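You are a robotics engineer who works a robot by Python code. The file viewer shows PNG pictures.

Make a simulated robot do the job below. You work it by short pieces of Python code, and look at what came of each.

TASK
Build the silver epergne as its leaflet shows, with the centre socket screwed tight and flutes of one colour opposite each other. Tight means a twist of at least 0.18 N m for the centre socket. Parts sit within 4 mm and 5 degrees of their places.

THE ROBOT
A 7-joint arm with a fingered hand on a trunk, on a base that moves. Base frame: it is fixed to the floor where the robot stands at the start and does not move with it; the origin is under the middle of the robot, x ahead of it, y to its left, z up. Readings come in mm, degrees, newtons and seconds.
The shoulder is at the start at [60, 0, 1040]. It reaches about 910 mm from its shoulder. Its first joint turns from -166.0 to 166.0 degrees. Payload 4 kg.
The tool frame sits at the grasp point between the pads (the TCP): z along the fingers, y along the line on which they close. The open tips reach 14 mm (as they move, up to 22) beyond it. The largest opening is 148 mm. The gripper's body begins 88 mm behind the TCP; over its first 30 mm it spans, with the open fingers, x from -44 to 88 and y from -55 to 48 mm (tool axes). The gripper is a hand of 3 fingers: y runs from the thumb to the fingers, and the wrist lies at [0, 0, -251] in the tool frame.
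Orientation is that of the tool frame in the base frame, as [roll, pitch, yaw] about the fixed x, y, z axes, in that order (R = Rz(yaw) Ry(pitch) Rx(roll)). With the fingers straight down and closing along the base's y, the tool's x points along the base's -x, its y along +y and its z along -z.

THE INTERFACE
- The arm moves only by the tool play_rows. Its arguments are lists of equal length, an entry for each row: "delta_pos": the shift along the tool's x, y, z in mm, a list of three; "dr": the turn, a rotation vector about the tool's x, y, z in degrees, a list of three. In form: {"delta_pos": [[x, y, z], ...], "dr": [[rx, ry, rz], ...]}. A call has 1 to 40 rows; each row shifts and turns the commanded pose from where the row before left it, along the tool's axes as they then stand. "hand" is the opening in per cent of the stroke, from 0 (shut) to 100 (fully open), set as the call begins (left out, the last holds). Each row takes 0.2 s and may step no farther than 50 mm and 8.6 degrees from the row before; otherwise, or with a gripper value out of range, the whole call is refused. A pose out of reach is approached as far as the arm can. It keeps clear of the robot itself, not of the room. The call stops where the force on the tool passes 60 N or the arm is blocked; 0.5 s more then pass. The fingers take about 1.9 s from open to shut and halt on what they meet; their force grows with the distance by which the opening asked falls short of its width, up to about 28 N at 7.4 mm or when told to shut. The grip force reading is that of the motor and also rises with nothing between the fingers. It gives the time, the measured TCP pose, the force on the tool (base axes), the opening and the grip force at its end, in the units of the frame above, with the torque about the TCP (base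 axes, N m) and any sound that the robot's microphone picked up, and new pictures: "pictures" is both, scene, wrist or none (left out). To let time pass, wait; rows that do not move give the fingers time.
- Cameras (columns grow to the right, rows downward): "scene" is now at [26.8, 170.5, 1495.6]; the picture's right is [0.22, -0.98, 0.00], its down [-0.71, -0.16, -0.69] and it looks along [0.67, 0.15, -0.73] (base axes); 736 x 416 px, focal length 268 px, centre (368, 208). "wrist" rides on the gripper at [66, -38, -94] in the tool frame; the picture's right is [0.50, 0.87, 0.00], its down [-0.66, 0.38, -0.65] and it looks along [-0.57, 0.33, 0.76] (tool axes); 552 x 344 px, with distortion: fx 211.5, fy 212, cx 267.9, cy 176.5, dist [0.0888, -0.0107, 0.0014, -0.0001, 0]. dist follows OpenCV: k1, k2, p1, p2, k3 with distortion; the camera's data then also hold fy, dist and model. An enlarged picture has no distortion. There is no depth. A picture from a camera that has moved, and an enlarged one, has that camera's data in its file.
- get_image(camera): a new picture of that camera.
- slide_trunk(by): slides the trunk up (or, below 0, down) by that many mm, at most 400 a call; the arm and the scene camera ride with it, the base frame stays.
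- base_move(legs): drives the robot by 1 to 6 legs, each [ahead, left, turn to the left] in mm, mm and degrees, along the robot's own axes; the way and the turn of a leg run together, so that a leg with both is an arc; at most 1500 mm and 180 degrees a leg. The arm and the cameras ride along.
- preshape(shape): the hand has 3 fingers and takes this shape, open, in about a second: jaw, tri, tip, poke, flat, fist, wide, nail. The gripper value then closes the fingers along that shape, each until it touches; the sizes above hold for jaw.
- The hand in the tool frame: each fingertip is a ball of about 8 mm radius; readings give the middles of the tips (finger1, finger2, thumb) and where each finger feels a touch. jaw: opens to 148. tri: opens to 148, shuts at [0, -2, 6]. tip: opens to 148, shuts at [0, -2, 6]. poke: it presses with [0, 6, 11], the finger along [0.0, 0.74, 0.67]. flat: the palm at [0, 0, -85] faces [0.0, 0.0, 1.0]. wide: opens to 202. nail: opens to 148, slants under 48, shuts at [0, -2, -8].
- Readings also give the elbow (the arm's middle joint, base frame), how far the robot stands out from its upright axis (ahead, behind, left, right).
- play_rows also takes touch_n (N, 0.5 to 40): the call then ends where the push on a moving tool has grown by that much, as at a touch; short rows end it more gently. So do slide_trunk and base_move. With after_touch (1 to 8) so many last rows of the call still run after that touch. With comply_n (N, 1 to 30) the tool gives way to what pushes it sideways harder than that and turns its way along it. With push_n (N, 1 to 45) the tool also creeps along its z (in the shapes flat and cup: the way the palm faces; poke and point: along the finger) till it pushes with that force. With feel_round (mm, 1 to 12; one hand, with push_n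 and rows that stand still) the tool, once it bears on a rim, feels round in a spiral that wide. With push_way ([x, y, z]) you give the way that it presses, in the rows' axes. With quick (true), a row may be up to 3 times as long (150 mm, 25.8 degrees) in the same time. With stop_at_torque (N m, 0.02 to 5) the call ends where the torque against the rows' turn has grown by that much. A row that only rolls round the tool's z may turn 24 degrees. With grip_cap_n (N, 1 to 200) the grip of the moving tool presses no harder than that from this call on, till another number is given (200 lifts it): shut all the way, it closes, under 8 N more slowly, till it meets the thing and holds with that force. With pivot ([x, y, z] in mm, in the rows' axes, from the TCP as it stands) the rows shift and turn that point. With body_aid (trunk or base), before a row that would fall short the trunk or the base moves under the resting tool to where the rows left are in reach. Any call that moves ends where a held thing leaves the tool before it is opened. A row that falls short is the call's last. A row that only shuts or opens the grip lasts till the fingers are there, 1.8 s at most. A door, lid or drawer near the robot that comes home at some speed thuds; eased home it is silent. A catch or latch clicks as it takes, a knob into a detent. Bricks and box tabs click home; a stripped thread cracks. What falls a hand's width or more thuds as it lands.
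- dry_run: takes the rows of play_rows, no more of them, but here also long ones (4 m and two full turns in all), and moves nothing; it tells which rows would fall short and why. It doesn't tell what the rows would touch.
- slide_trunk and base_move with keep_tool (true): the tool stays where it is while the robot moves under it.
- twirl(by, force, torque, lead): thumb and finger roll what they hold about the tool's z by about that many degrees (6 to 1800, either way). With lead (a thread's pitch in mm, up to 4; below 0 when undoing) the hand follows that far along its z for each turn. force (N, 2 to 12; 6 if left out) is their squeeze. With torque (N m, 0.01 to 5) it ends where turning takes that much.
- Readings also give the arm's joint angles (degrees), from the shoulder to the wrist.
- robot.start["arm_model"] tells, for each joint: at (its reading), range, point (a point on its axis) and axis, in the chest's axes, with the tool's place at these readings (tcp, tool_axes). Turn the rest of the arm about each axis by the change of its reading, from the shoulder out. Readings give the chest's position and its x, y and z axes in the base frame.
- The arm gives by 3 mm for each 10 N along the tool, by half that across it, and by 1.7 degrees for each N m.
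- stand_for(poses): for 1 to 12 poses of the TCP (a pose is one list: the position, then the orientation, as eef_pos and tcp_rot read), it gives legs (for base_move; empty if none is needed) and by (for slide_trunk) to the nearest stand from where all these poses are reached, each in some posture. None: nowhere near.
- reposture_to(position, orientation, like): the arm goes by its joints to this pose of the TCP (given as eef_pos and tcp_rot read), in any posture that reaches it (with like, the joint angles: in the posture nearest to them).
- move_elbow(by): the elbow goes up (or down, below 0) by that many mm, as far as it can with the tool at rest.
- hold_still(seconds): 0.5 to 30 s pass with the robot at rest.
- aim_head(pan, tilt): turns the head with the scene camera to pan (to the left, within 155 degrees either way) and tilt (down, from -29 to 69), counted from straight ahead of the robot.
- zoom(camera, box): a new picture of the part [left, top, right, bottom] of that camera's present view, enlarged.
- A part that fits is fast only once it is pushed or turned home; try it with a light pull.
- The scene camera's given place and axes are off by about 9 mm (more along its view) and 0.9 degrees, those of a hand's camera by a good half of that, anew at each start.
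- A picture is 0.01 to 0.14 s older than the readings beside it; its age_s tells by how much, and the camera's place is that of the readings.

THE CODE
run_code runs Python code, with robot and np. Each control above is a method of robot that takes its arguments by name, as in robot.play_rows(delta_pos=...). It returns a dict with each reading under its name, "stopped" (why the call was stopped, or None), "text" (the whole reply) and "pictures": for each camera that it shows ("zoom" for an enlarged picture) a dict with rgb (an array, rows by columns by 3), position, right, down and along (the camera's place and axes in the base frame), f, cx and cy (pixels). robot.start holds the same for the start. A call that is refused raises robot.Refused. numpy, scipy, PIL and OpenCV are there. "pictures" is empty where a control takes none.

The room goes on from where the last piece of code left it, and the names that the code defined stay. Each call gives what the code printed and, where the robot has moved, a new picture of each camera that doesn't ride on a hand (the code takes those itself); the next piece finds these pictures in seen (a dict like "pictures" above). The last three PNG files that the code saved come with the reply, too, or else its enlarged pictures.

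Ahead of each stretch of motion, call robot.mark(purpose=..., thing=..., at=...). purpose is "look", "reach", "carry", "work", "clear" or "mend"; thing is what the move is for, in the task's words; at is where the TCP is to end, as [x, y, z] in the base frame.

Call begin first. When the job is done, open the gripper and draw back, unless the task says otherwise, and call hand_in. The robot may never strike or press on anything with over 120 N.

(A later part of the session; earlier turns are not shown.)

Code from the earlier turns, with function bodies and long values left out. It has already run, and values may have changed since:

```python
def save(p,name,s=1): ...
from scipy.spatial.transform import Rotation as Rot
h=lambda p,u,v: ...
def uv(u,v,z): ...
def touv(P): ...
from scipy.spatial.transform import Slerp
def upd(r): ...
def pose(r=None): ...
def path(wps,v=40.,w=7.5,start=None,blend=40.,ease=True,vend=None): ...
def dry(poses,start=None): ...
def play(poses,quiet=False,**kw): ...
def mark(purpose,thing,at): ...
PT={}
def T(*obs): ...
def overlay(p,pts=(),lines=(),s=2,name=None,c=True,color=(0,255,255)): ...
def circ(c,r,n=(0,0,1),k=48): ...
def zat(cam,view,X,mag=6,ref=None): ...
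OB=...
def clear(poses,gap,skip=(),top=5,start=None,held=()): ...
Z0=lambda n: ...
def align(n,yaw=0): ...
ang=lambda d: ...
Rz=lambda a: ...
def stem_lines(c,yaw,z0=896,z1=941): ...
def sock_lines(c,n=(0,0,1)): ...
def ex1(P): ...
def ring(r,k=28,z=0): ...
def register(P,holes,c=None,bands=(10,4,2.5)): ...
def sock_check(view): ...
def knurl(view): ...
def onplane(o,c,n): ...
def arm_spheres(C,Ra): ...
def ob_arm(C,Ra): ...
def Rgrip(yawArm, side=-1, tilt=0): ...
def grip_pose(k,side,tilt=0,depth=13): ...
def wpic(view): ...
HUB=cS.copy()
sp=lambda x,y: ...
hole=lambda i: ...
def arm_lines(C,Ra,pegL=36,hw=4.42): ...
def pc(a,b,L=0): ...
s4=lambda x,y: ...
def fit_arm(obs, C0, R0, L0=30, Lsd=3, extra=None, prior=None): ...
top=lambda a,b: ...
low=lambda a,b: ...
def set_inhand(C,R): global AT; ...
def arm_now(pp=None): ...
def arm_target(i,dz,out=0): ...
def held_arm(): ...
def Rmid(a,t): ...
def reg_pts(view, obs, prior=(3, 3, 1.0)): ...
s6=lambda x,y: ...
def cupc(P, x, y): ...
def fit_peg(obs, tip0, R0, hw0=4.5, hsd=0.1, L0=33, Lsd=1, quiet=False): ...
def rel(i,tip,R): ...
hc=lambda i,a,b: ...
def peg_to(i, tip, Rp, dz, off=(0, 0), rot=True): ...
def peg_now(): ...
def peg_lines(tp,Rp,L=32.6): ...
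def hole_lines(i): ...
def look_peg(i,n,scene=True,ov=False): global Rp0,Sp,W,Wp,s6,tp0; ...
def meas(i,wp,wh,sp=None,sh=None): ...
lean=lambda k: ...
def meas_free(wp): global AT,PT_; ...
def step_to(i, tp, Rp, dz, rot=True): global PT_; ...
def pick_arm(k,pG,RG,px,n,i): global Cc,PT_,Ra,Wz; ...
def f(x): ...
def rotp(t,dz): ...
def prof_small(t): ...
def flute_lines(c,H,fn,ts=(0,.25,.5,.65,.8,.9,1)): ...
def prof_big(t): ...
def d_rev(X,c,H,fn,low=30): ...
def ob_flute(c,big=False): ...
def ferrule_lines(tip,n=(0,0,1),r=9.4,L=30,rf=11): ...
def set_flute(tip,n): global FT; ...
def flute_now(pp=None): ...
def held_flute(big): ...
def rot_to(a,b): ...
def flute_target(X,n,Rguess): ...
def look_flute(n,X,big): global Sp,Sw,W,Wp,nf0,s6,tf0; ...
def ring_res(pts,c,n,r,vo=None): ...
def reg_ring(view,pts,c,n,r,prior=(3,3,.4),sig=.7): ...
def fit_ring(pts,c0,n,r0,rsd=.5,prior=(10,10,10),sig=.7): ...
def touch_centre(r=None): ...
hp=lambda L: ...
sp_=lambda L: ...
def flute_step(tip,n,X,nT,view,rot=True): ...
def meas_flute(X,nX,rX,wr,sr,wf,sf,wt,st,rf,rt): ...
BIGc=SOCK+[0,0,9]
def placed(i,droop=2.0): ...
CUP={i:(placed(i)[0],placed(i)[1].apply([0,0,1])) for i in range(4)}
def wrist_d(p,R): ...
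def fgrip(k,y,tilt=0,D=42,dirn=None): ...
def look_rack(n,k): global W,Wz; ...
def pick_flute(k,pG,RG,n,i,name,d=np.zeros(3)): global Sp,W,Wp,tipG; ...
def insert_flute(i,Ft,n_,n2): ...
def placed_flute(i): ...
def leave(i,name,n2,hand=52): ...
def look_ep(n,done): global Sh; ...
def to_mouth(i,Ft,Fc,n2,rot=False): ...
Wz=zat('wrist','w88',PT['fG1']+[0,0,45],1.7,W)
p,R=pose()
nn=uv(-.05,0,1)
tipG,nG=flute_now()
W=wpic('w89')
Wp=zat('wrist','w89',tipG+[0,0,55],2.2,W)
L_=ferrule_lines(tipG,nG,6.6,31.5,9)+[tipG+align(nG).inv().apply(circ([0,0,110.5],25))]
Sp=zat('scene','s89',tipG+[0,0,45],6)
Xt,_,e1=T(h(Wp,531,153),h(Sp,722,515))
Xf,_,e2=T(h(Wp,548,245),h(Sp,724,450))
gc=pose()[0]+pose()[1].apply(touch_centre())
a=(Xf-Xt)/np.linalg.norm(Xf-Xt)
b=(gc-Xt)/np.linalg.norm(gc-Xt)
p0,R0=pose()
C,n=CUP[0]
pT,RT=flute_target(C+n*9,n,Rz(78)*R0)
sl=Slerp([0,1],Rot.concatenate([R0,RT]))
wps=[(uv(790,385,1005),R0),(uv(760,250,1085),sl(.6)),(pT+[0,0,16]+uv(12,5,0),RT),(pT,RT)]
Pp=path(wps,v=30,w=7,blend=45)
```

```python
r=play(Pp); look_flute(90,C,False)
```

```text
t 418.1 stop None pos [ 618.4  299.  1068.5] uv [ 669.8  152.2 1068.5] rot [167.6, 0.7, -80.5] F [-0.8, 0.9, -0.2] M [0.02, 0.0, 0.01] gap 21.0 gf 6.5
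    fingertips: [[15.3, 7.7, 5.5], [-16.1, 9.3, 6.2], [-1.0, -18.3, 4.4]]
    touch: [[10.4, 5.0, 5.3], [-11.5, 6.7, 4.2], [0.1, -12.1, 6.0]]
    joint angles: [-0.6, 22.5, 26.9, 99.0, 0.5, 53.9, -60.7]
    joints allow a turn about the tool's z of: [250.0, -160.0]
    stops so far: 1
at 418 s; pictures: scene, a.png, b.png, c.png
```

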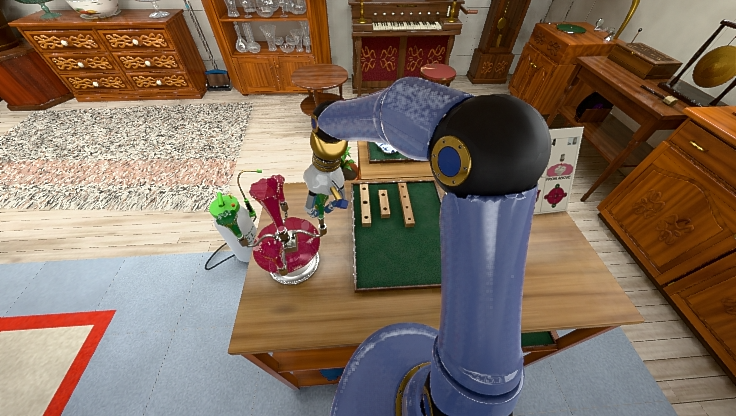

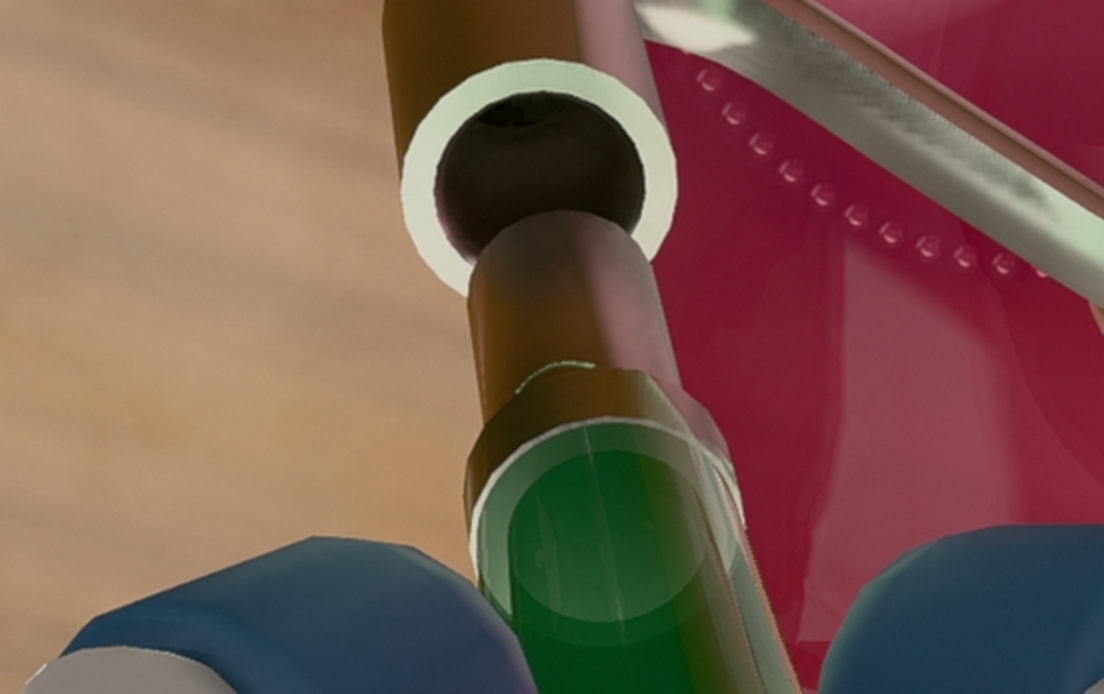

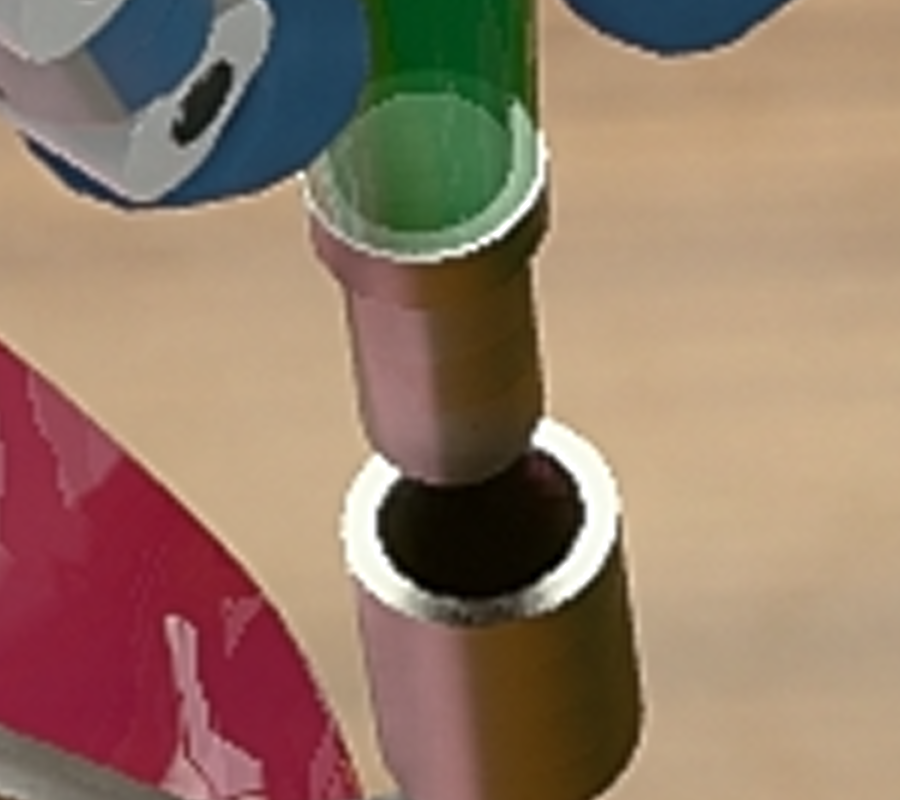

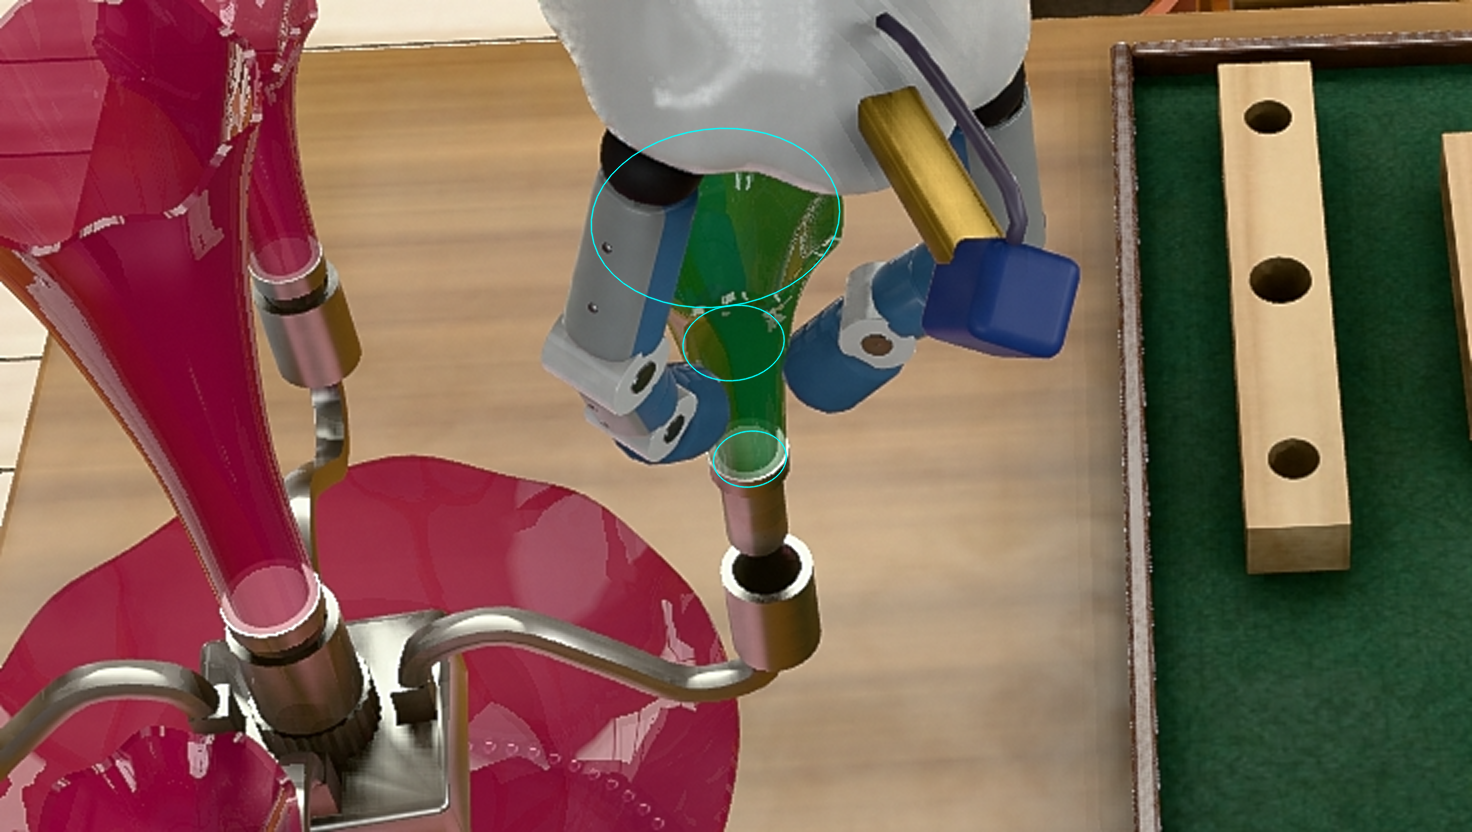

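```python
Ft,n_,Fc=meas_flute(*CUP[0],10.4,[(543,59),(401,192),(678,178),(440,99),(637,92),(440,277)],[(341,528),(622,508),(470,626),(580,592),(560,420)],
 [(612,416),(470,535),(515,453),(700,441),(746,520)],[(549,155),(303,178),(420,263),(510,230),(335,232)],[(563,210),(503,232),(625,231)],[(452,485),(395,468),(515,462)],8.95,6.42)
print('cup lean',np.degrees(touv(CUP[0][1])[:2]).round(1),'pred lean',np.degrees(touv(nf0)[:2]).round(1))
```

```text
w90 off [ 0.6  0.3 -0. ] dr 0.11 res [-0.6  0.2 -0.1  0.2  0.5 -0.1]
s90 off [-0.9 -0.5 -0. ] dr 0.24 res [ 0.3  0.2 -0.4  0.5  0.2]
ring r 8.97 sd [0.3 0.3 0.5 0.1] res [ 0.1  0.3 -0.8 -0.4  0.2  0.5 -0.3  1.6  1.1 -0. ]
ring r 6.44 sd [0.3 0.3 0.6 0.1] res [-0.5  0.1  0.2  0.5 -0.1  0.7]
ferrule top [ 0.8  0.8 42.7] tip [-1.1  1.7 10.5] grip [ 3.4  0.8 80.2] lean deg [3.9 0.1] by ends [ 3.5 -1.8]
cup lean [2.  0.3] pred lean [2.1 0.2]
at 418 s; pictures: none, as the robot has not moved
```

```python
to_mouth(0,Ft,Fc,91,rot=True)
```

```text
lean used [ 2.8 -0.8]
flute in hand [ -0.6 -10.8  74.4] [-0.   0.2 -1. ]
t 418.7 stop None pos [ 618.6  298.7 1060.9] uv [ 669.9  151.9 1060.9] rot [168.4, -0.3, -80.2] F [-0.2, 0.7, -0.9] M [0.01, 0.02, 0.02] gap 21.0 gf 6.7
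    fingertips: [[15.3, 7.7, 5.5], [-16.1, 9.3, 6.2], [-1.0, -18.3, 4.4]]
    touch: [[9.9, 5.2, 5.6], [-11.0, 5.9, 5.5], [0.4, -12.6, 6.5]]
    joint angles: [-1.3, 23.7, 26.5, 98.4, -0.2, 54.5, -60.0]
    joints allow a turn about the tool's z of: [250.0, -160.0]
    stops so far: 1
[ 670.   151.9 1061.1]
at 419 s; pictures: scene, a.png, b.png, c.png
```

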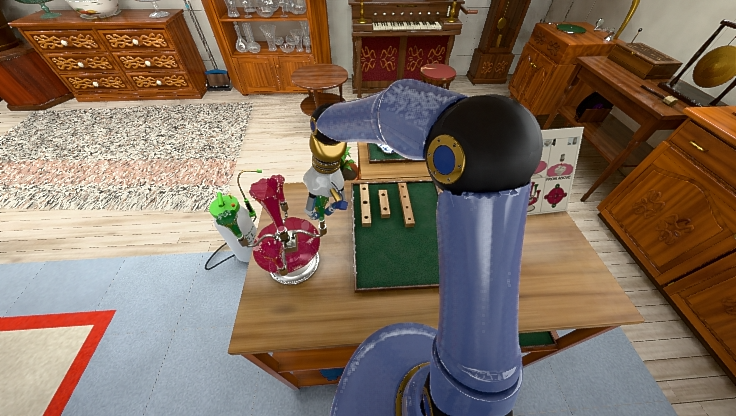

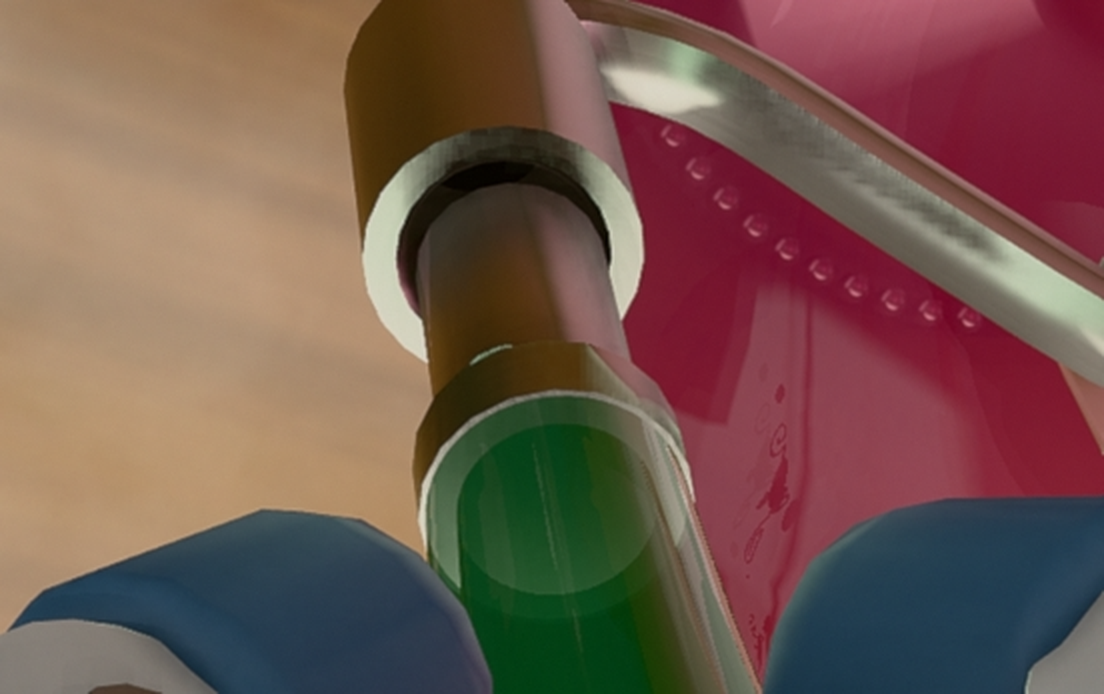

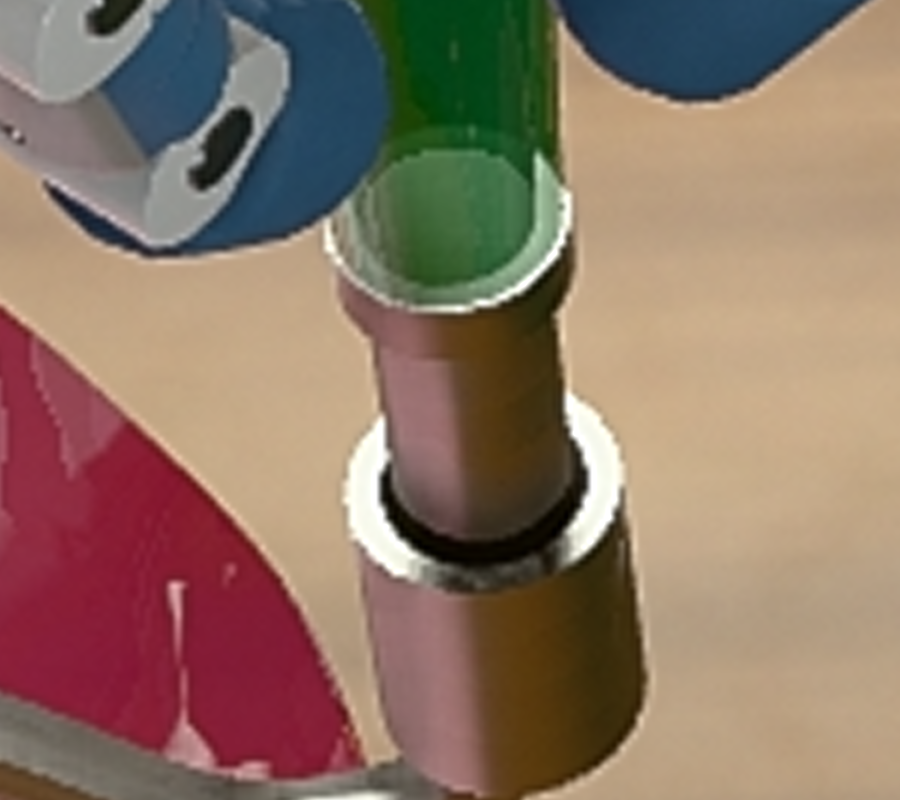

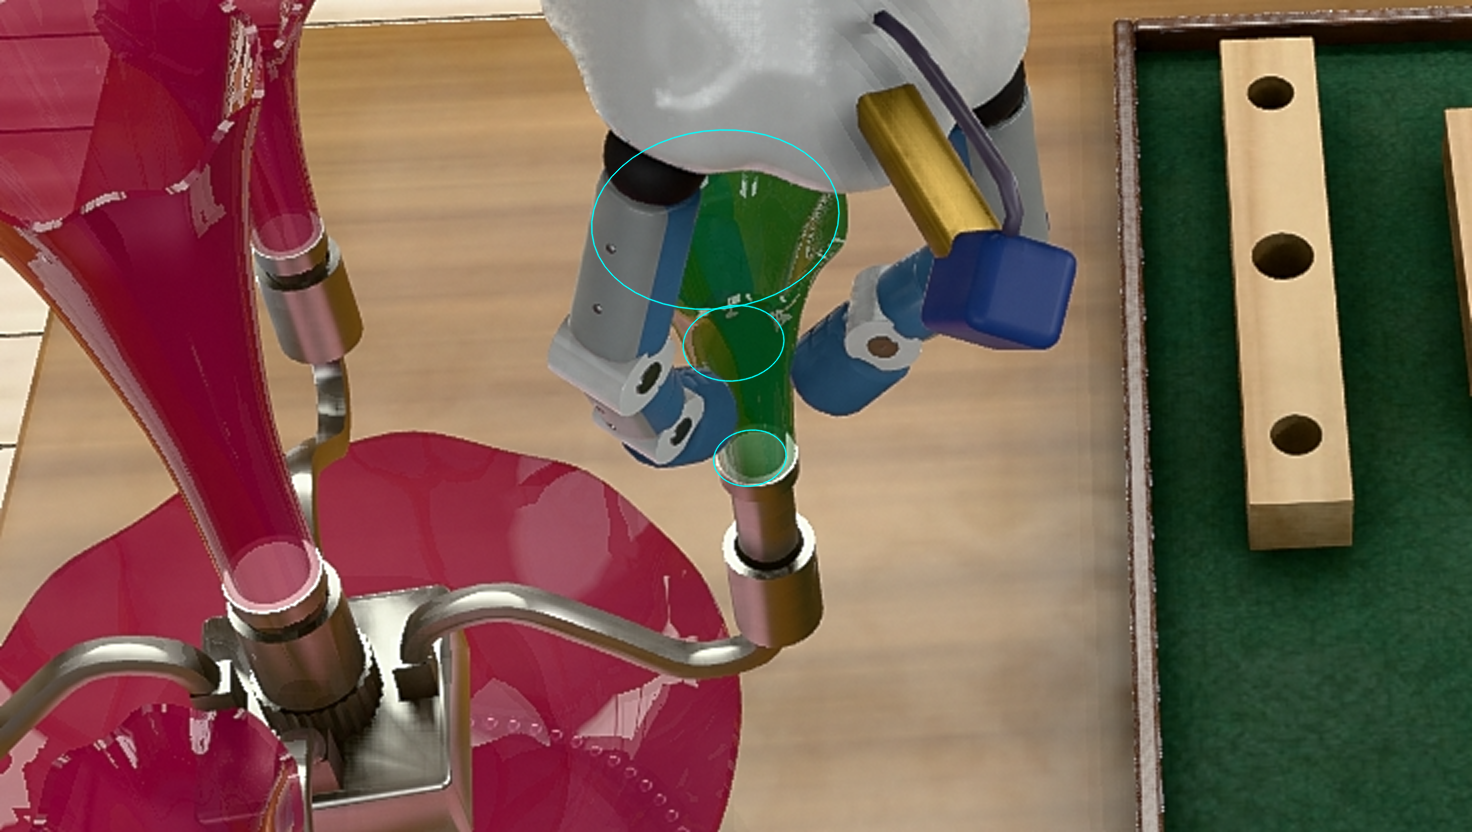

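```python
Ft,n_,Fc=meas_flute(*CUP[0],10.48,[(506,126),(362,262),(644,246),(402,167),(602,159),(402,347)],[(345,495),(626,475),(474,593),(584,559),(572,392)],
 [(560,389),(418,508),(463,426),(648,414),(694,493)],[(573,205),(326,228),(444,313),(534,280),(359,282)],[(511,183),(451,205),(573,204)],[(481,540),(424,523),(544,517)],8.97,6.42)
insert_flute(0,Ft,nf0,92)
```

```text
w91 off [-0.5 -1.1 -0. ] dr 0.03 res [-0.3 -0.1 -0.3 -0.   0.5  0.2]
s91 off [-0.9 -0.4 -0. ] dr 0.16 res [ 0.3  0.2 -0.4  0.5  0.1]
ring r 8.96 sd [0.3 0.3 0.6 0.1] res [ 0.5  0.1 -0.5  0.2 -0.4  0.   0.7  0.  -0.5 -0.7]
ring r 6.44 sd [0.3 0.3 0.6 0.1] res [-0.3  0.2  0.2 -0.1 -0.  -0.2]
ferrule top [ 1.7 -1.4 34.7] tip [ 0.4 -1.2  2.9] grip [ 2.4 -1.  72.6] lean deg [1.1 0.6] by ends [ 2.2 -0.3]
lateral 1.29 height 2.94
flute in hand [ -0.9 -12.4  74. ] [-0.   0.2 -1. ]
t 421.6 stop stopped in row 12: the force on the tool changed by as much as was asked; the commanded pose now lies on the row's line, as far along as the tool got pos [ 619.   299.6 1036. ] uv [ 670.5  152.7 1036. ] rot [168.4, -0.3, -80.2] F [0.3, 0.1, -0.4] M [0.03, -0.03, -0.02] gap 21.5 gf 7.5
    fingertips: [[15.3, 7.7, 5.5], [-16.1, 9.3, 6.2], [-1.0, -18.3, 4.4]]
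    touch: [[10.1, 4.6, 4.4], [-10.8, 6.1, 4.9], [1.7, -12.6, 6.5]]
    joint angles: [-1.9, 25.9, 26.0, 100.1, -1.1, 50.8, -59.7]
    joints allow a turn about the tool's z of: [280.0, -160.0]
    stops so far: 1
    stopped in row 12: the force on the tool changed by as much as was asked; the commanded pose now lies on the row's line, as far along as the tool got
tip depth -21.9
at 422 s; pictures: scene, a.png, b.png, c.png
```

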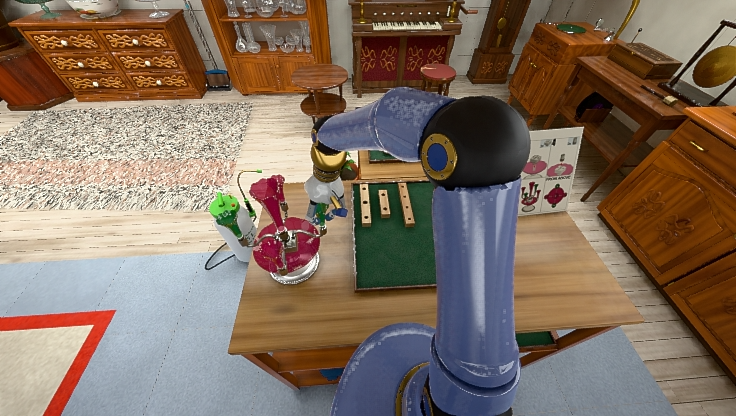

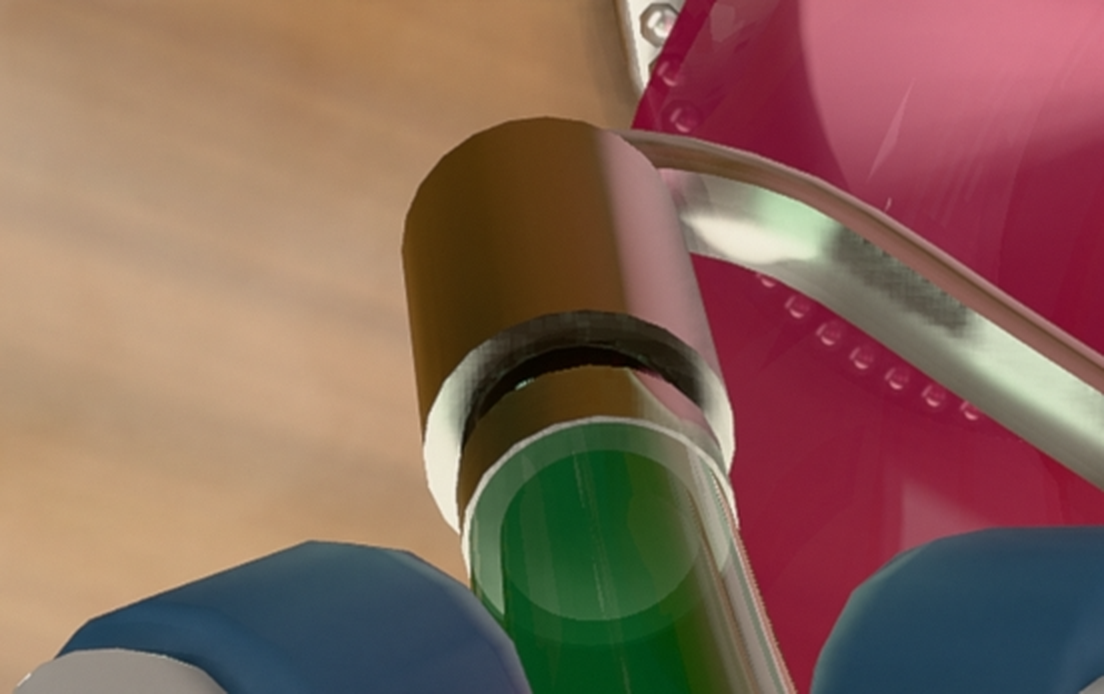

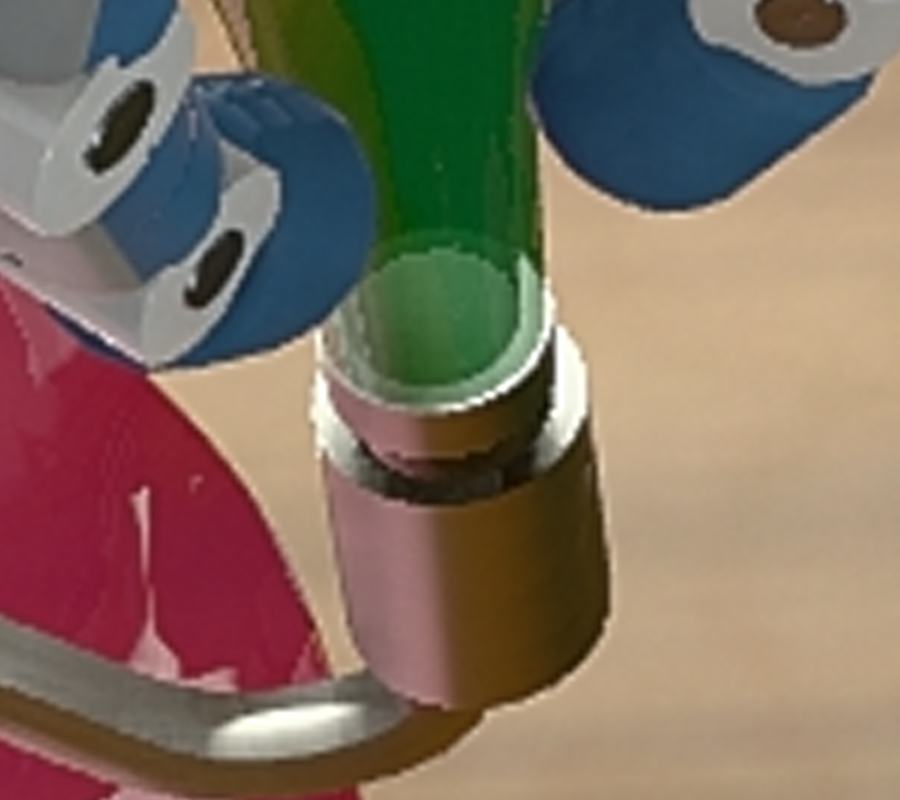

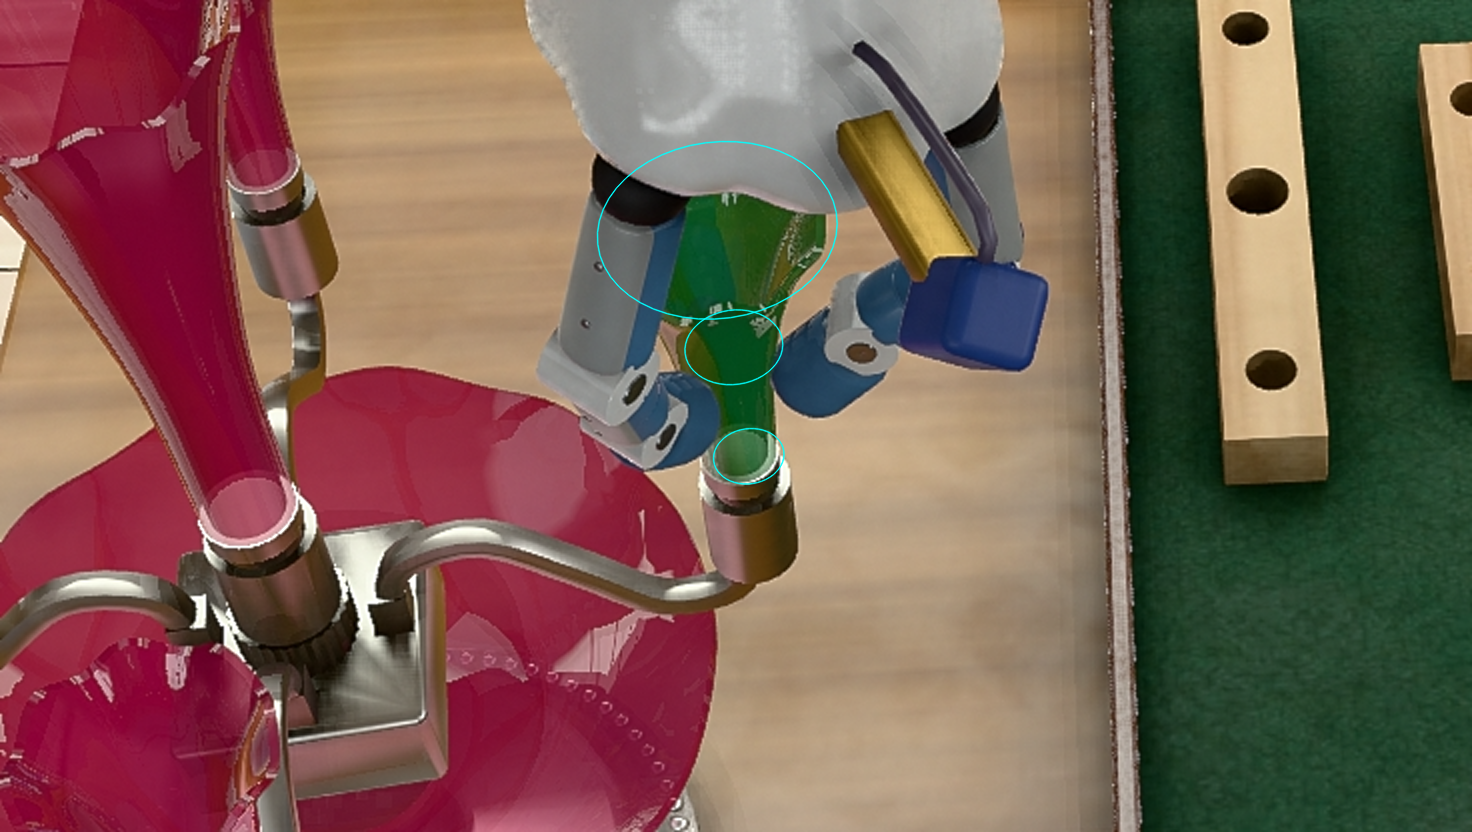

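```python
placed_flute(0); p0,R0=pose(); n=CUP[0][1]
up=[(p0+n*z,R0) for z in(10,34,58,78)]; pE=uv(830,110,1160)
wps=[(p0+n*90+uv(40,0,0),R0),(pE,Rz(30)*R0)]
Pp=up+path(wps,v=40,w=8,blend=25,start=up[-1]); print(dry(Pp)[:30]); clear(Pp,80,top=3)
mark('clear','green flute',pE)
r=upd(robot.play_rows(**Z0(4),hand=55)); print(r['finger_gap'],r['wrist_force'])
p0,R0=pose(); up=[(p0+n*z,R0) for z in(10,34,58,78)]
r=play(up+path(wps,v=40,w=8,blend=25,start=up[-1]))
look_ep(93,[0,1,2,3]); W=wpic('w93'); save(W,'a.png',2)
```

```text
every row is in reach
fingerti
clear [((13.5, 'f2', 3), 'p0'), ((48.4, 'th', 1), 'armP0'), ((50.1, 'f1', 4), 'big')]
81.4 [0.1, -0.3, 0.3]
t 426.5 stop None pos [ 781.6  292.6 1160.6] uv [ 827.4  109.3 1160.6] rot [168.5, -0.4, -50.3] F [0.0, 0.4, 1.3] M [0.01, 0.0, -0.01] gap 81.5 gf 0.0
    fingertips: [[41.3, 23.9, 5.9], [-42.5, 24.5, 6.4], [-0.2, -49.7, 5.3]]
    joint angles: [20.4, 8.9, 26.1, 99.2, 7.0, 77.1, -111.6]
    joints allow a turn about the tool's z of: [290.0, -60.0]
    stops so far: 1
at 426 s; pictures: scene, b.png, a.png
```

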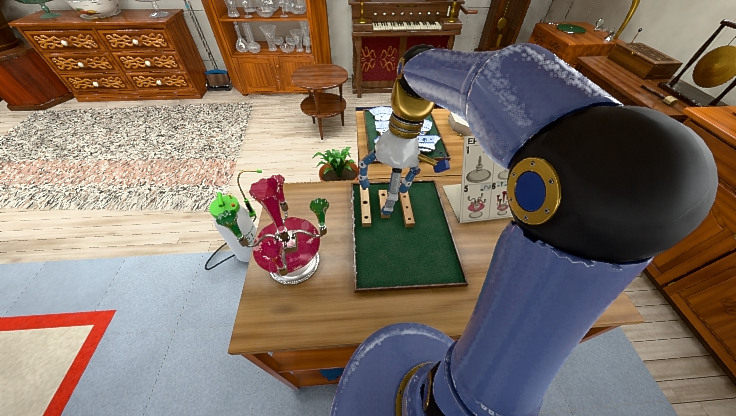

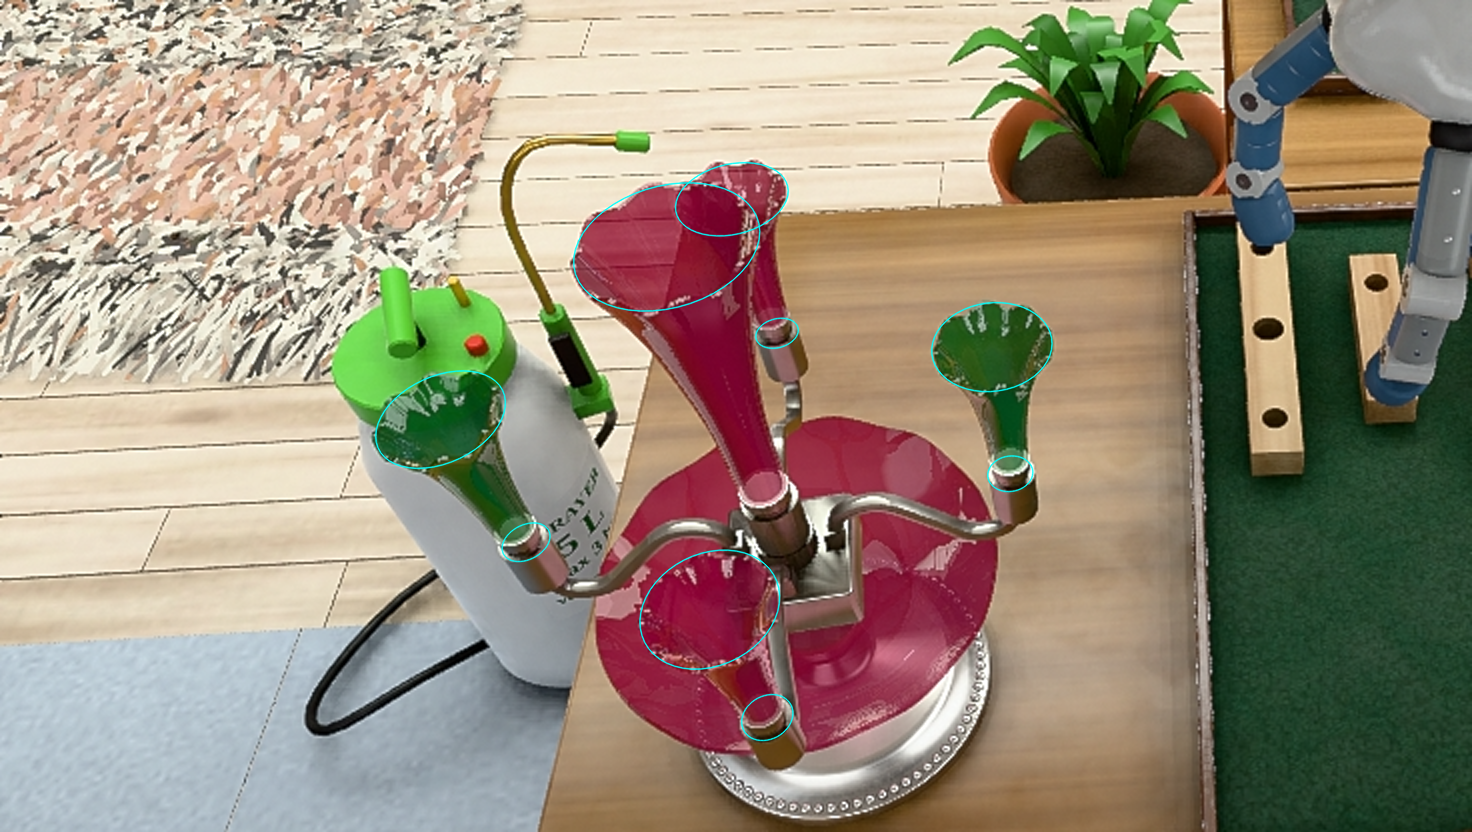

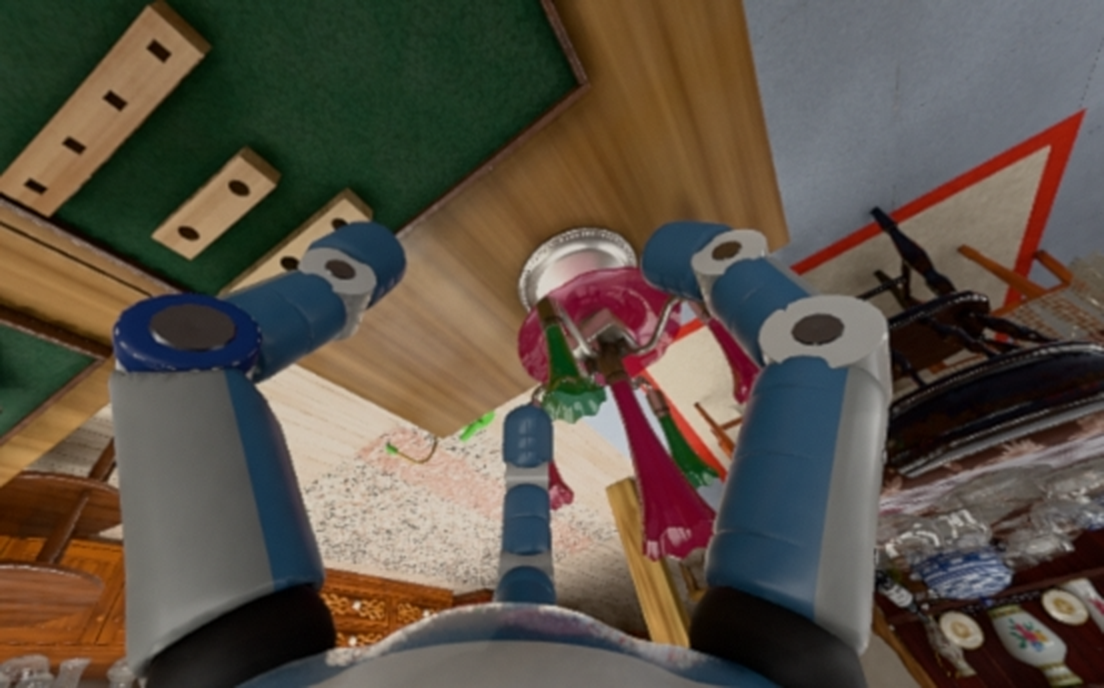

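```python
L_=sum([arm_lines(*placed(i),12.7)[:1] for i in range(4)],[])+flute_lines(BIGc,154.5,prof_big,(1,))+[CUP[i][0]+align(CUP[i][1]).inv().apply(circ([0,0,89],25)) for i in range(4)]
Wz=zat('wrist','w93',HUB+[0,0,70],1.9,W); im=overlay(Wz,lines=L_,s=2); save(im[::-1,::-1].copy(),'a.png',1)
Sz=zat('scene','s93',HUB+[0,0,25],6); save(Sz,'b.png',2)
Wz2=zat('wrist','w93',HUB+[0,0,5],6,W); save(Wz2['rgb'][::-1,::-1].copy(),'c.png',2)
```

```text
at 426 s; pictures: a.png, b.png, c.png
```

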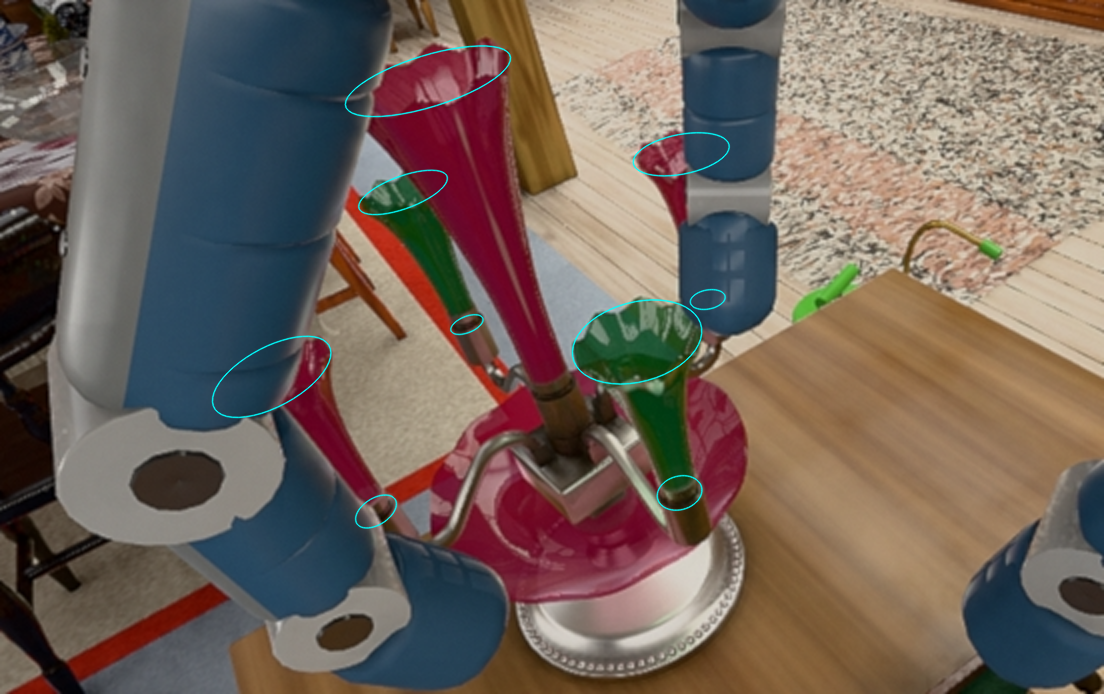

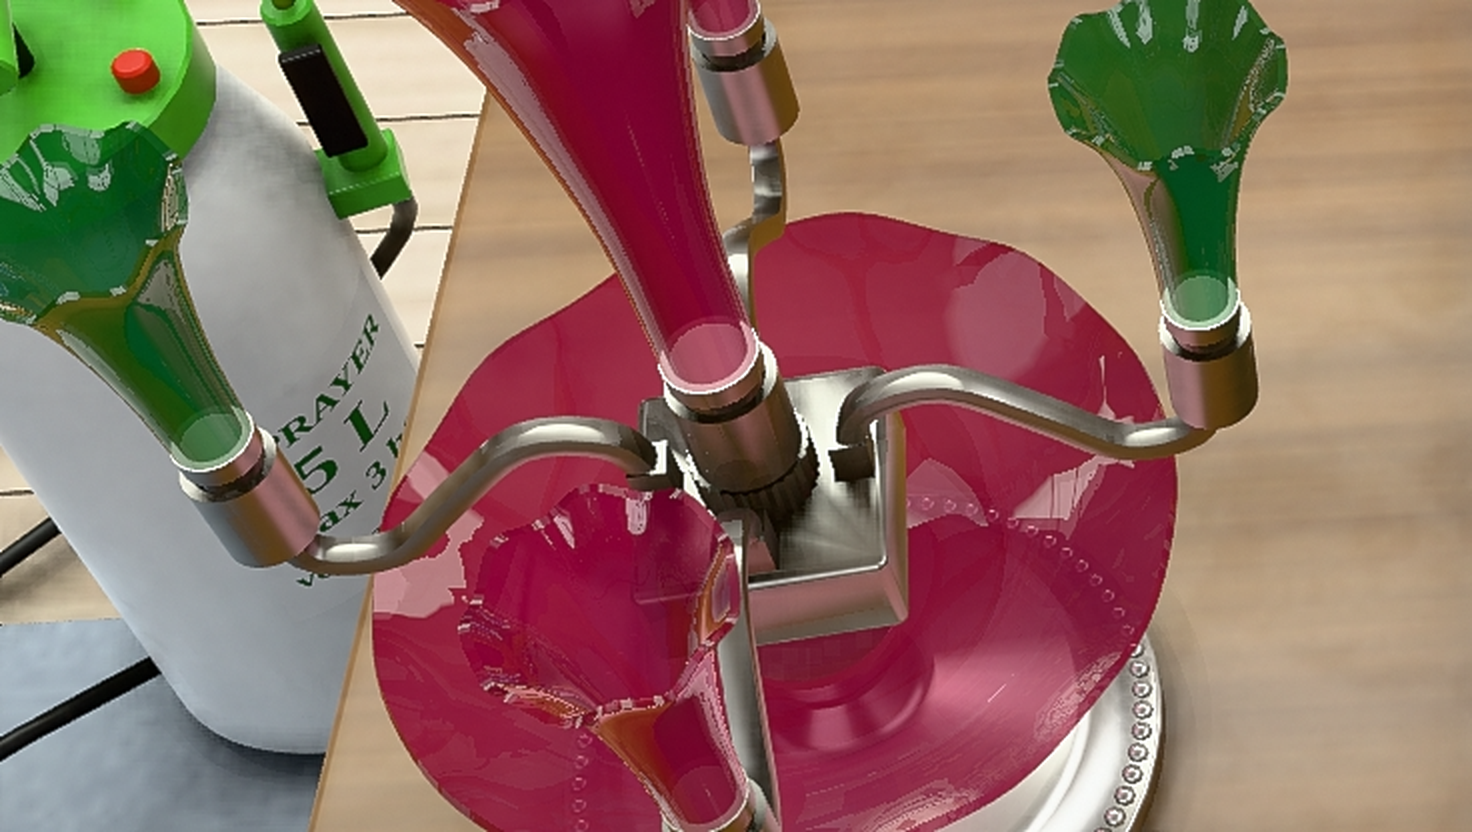

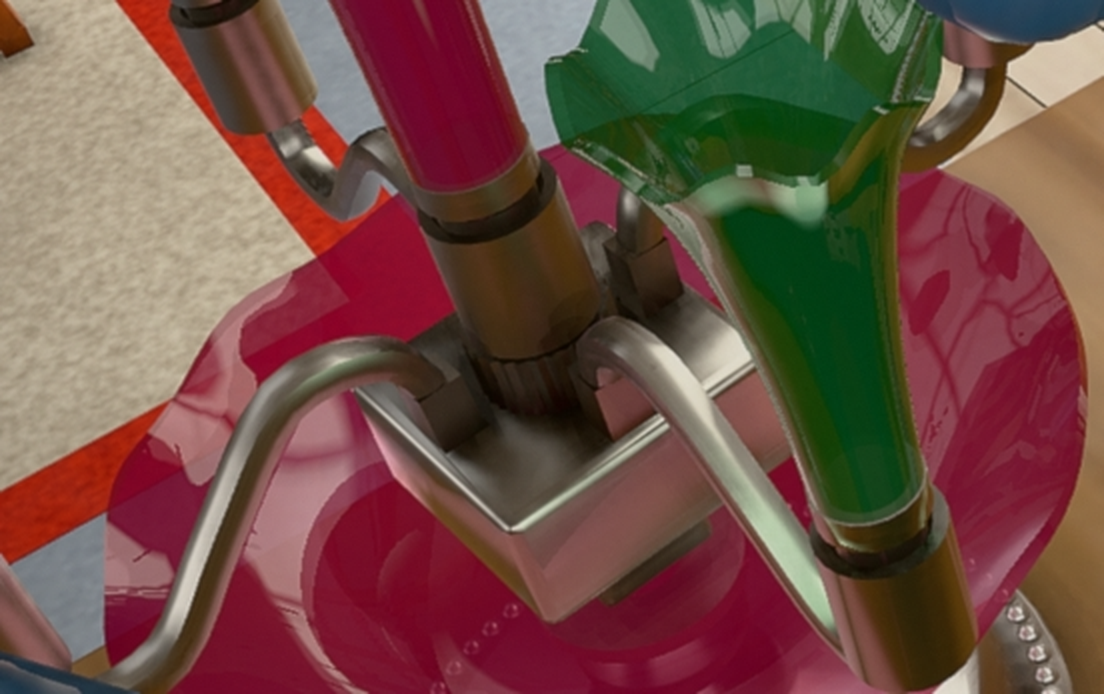

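Request:
hand_in()

```text
Handed in.
```

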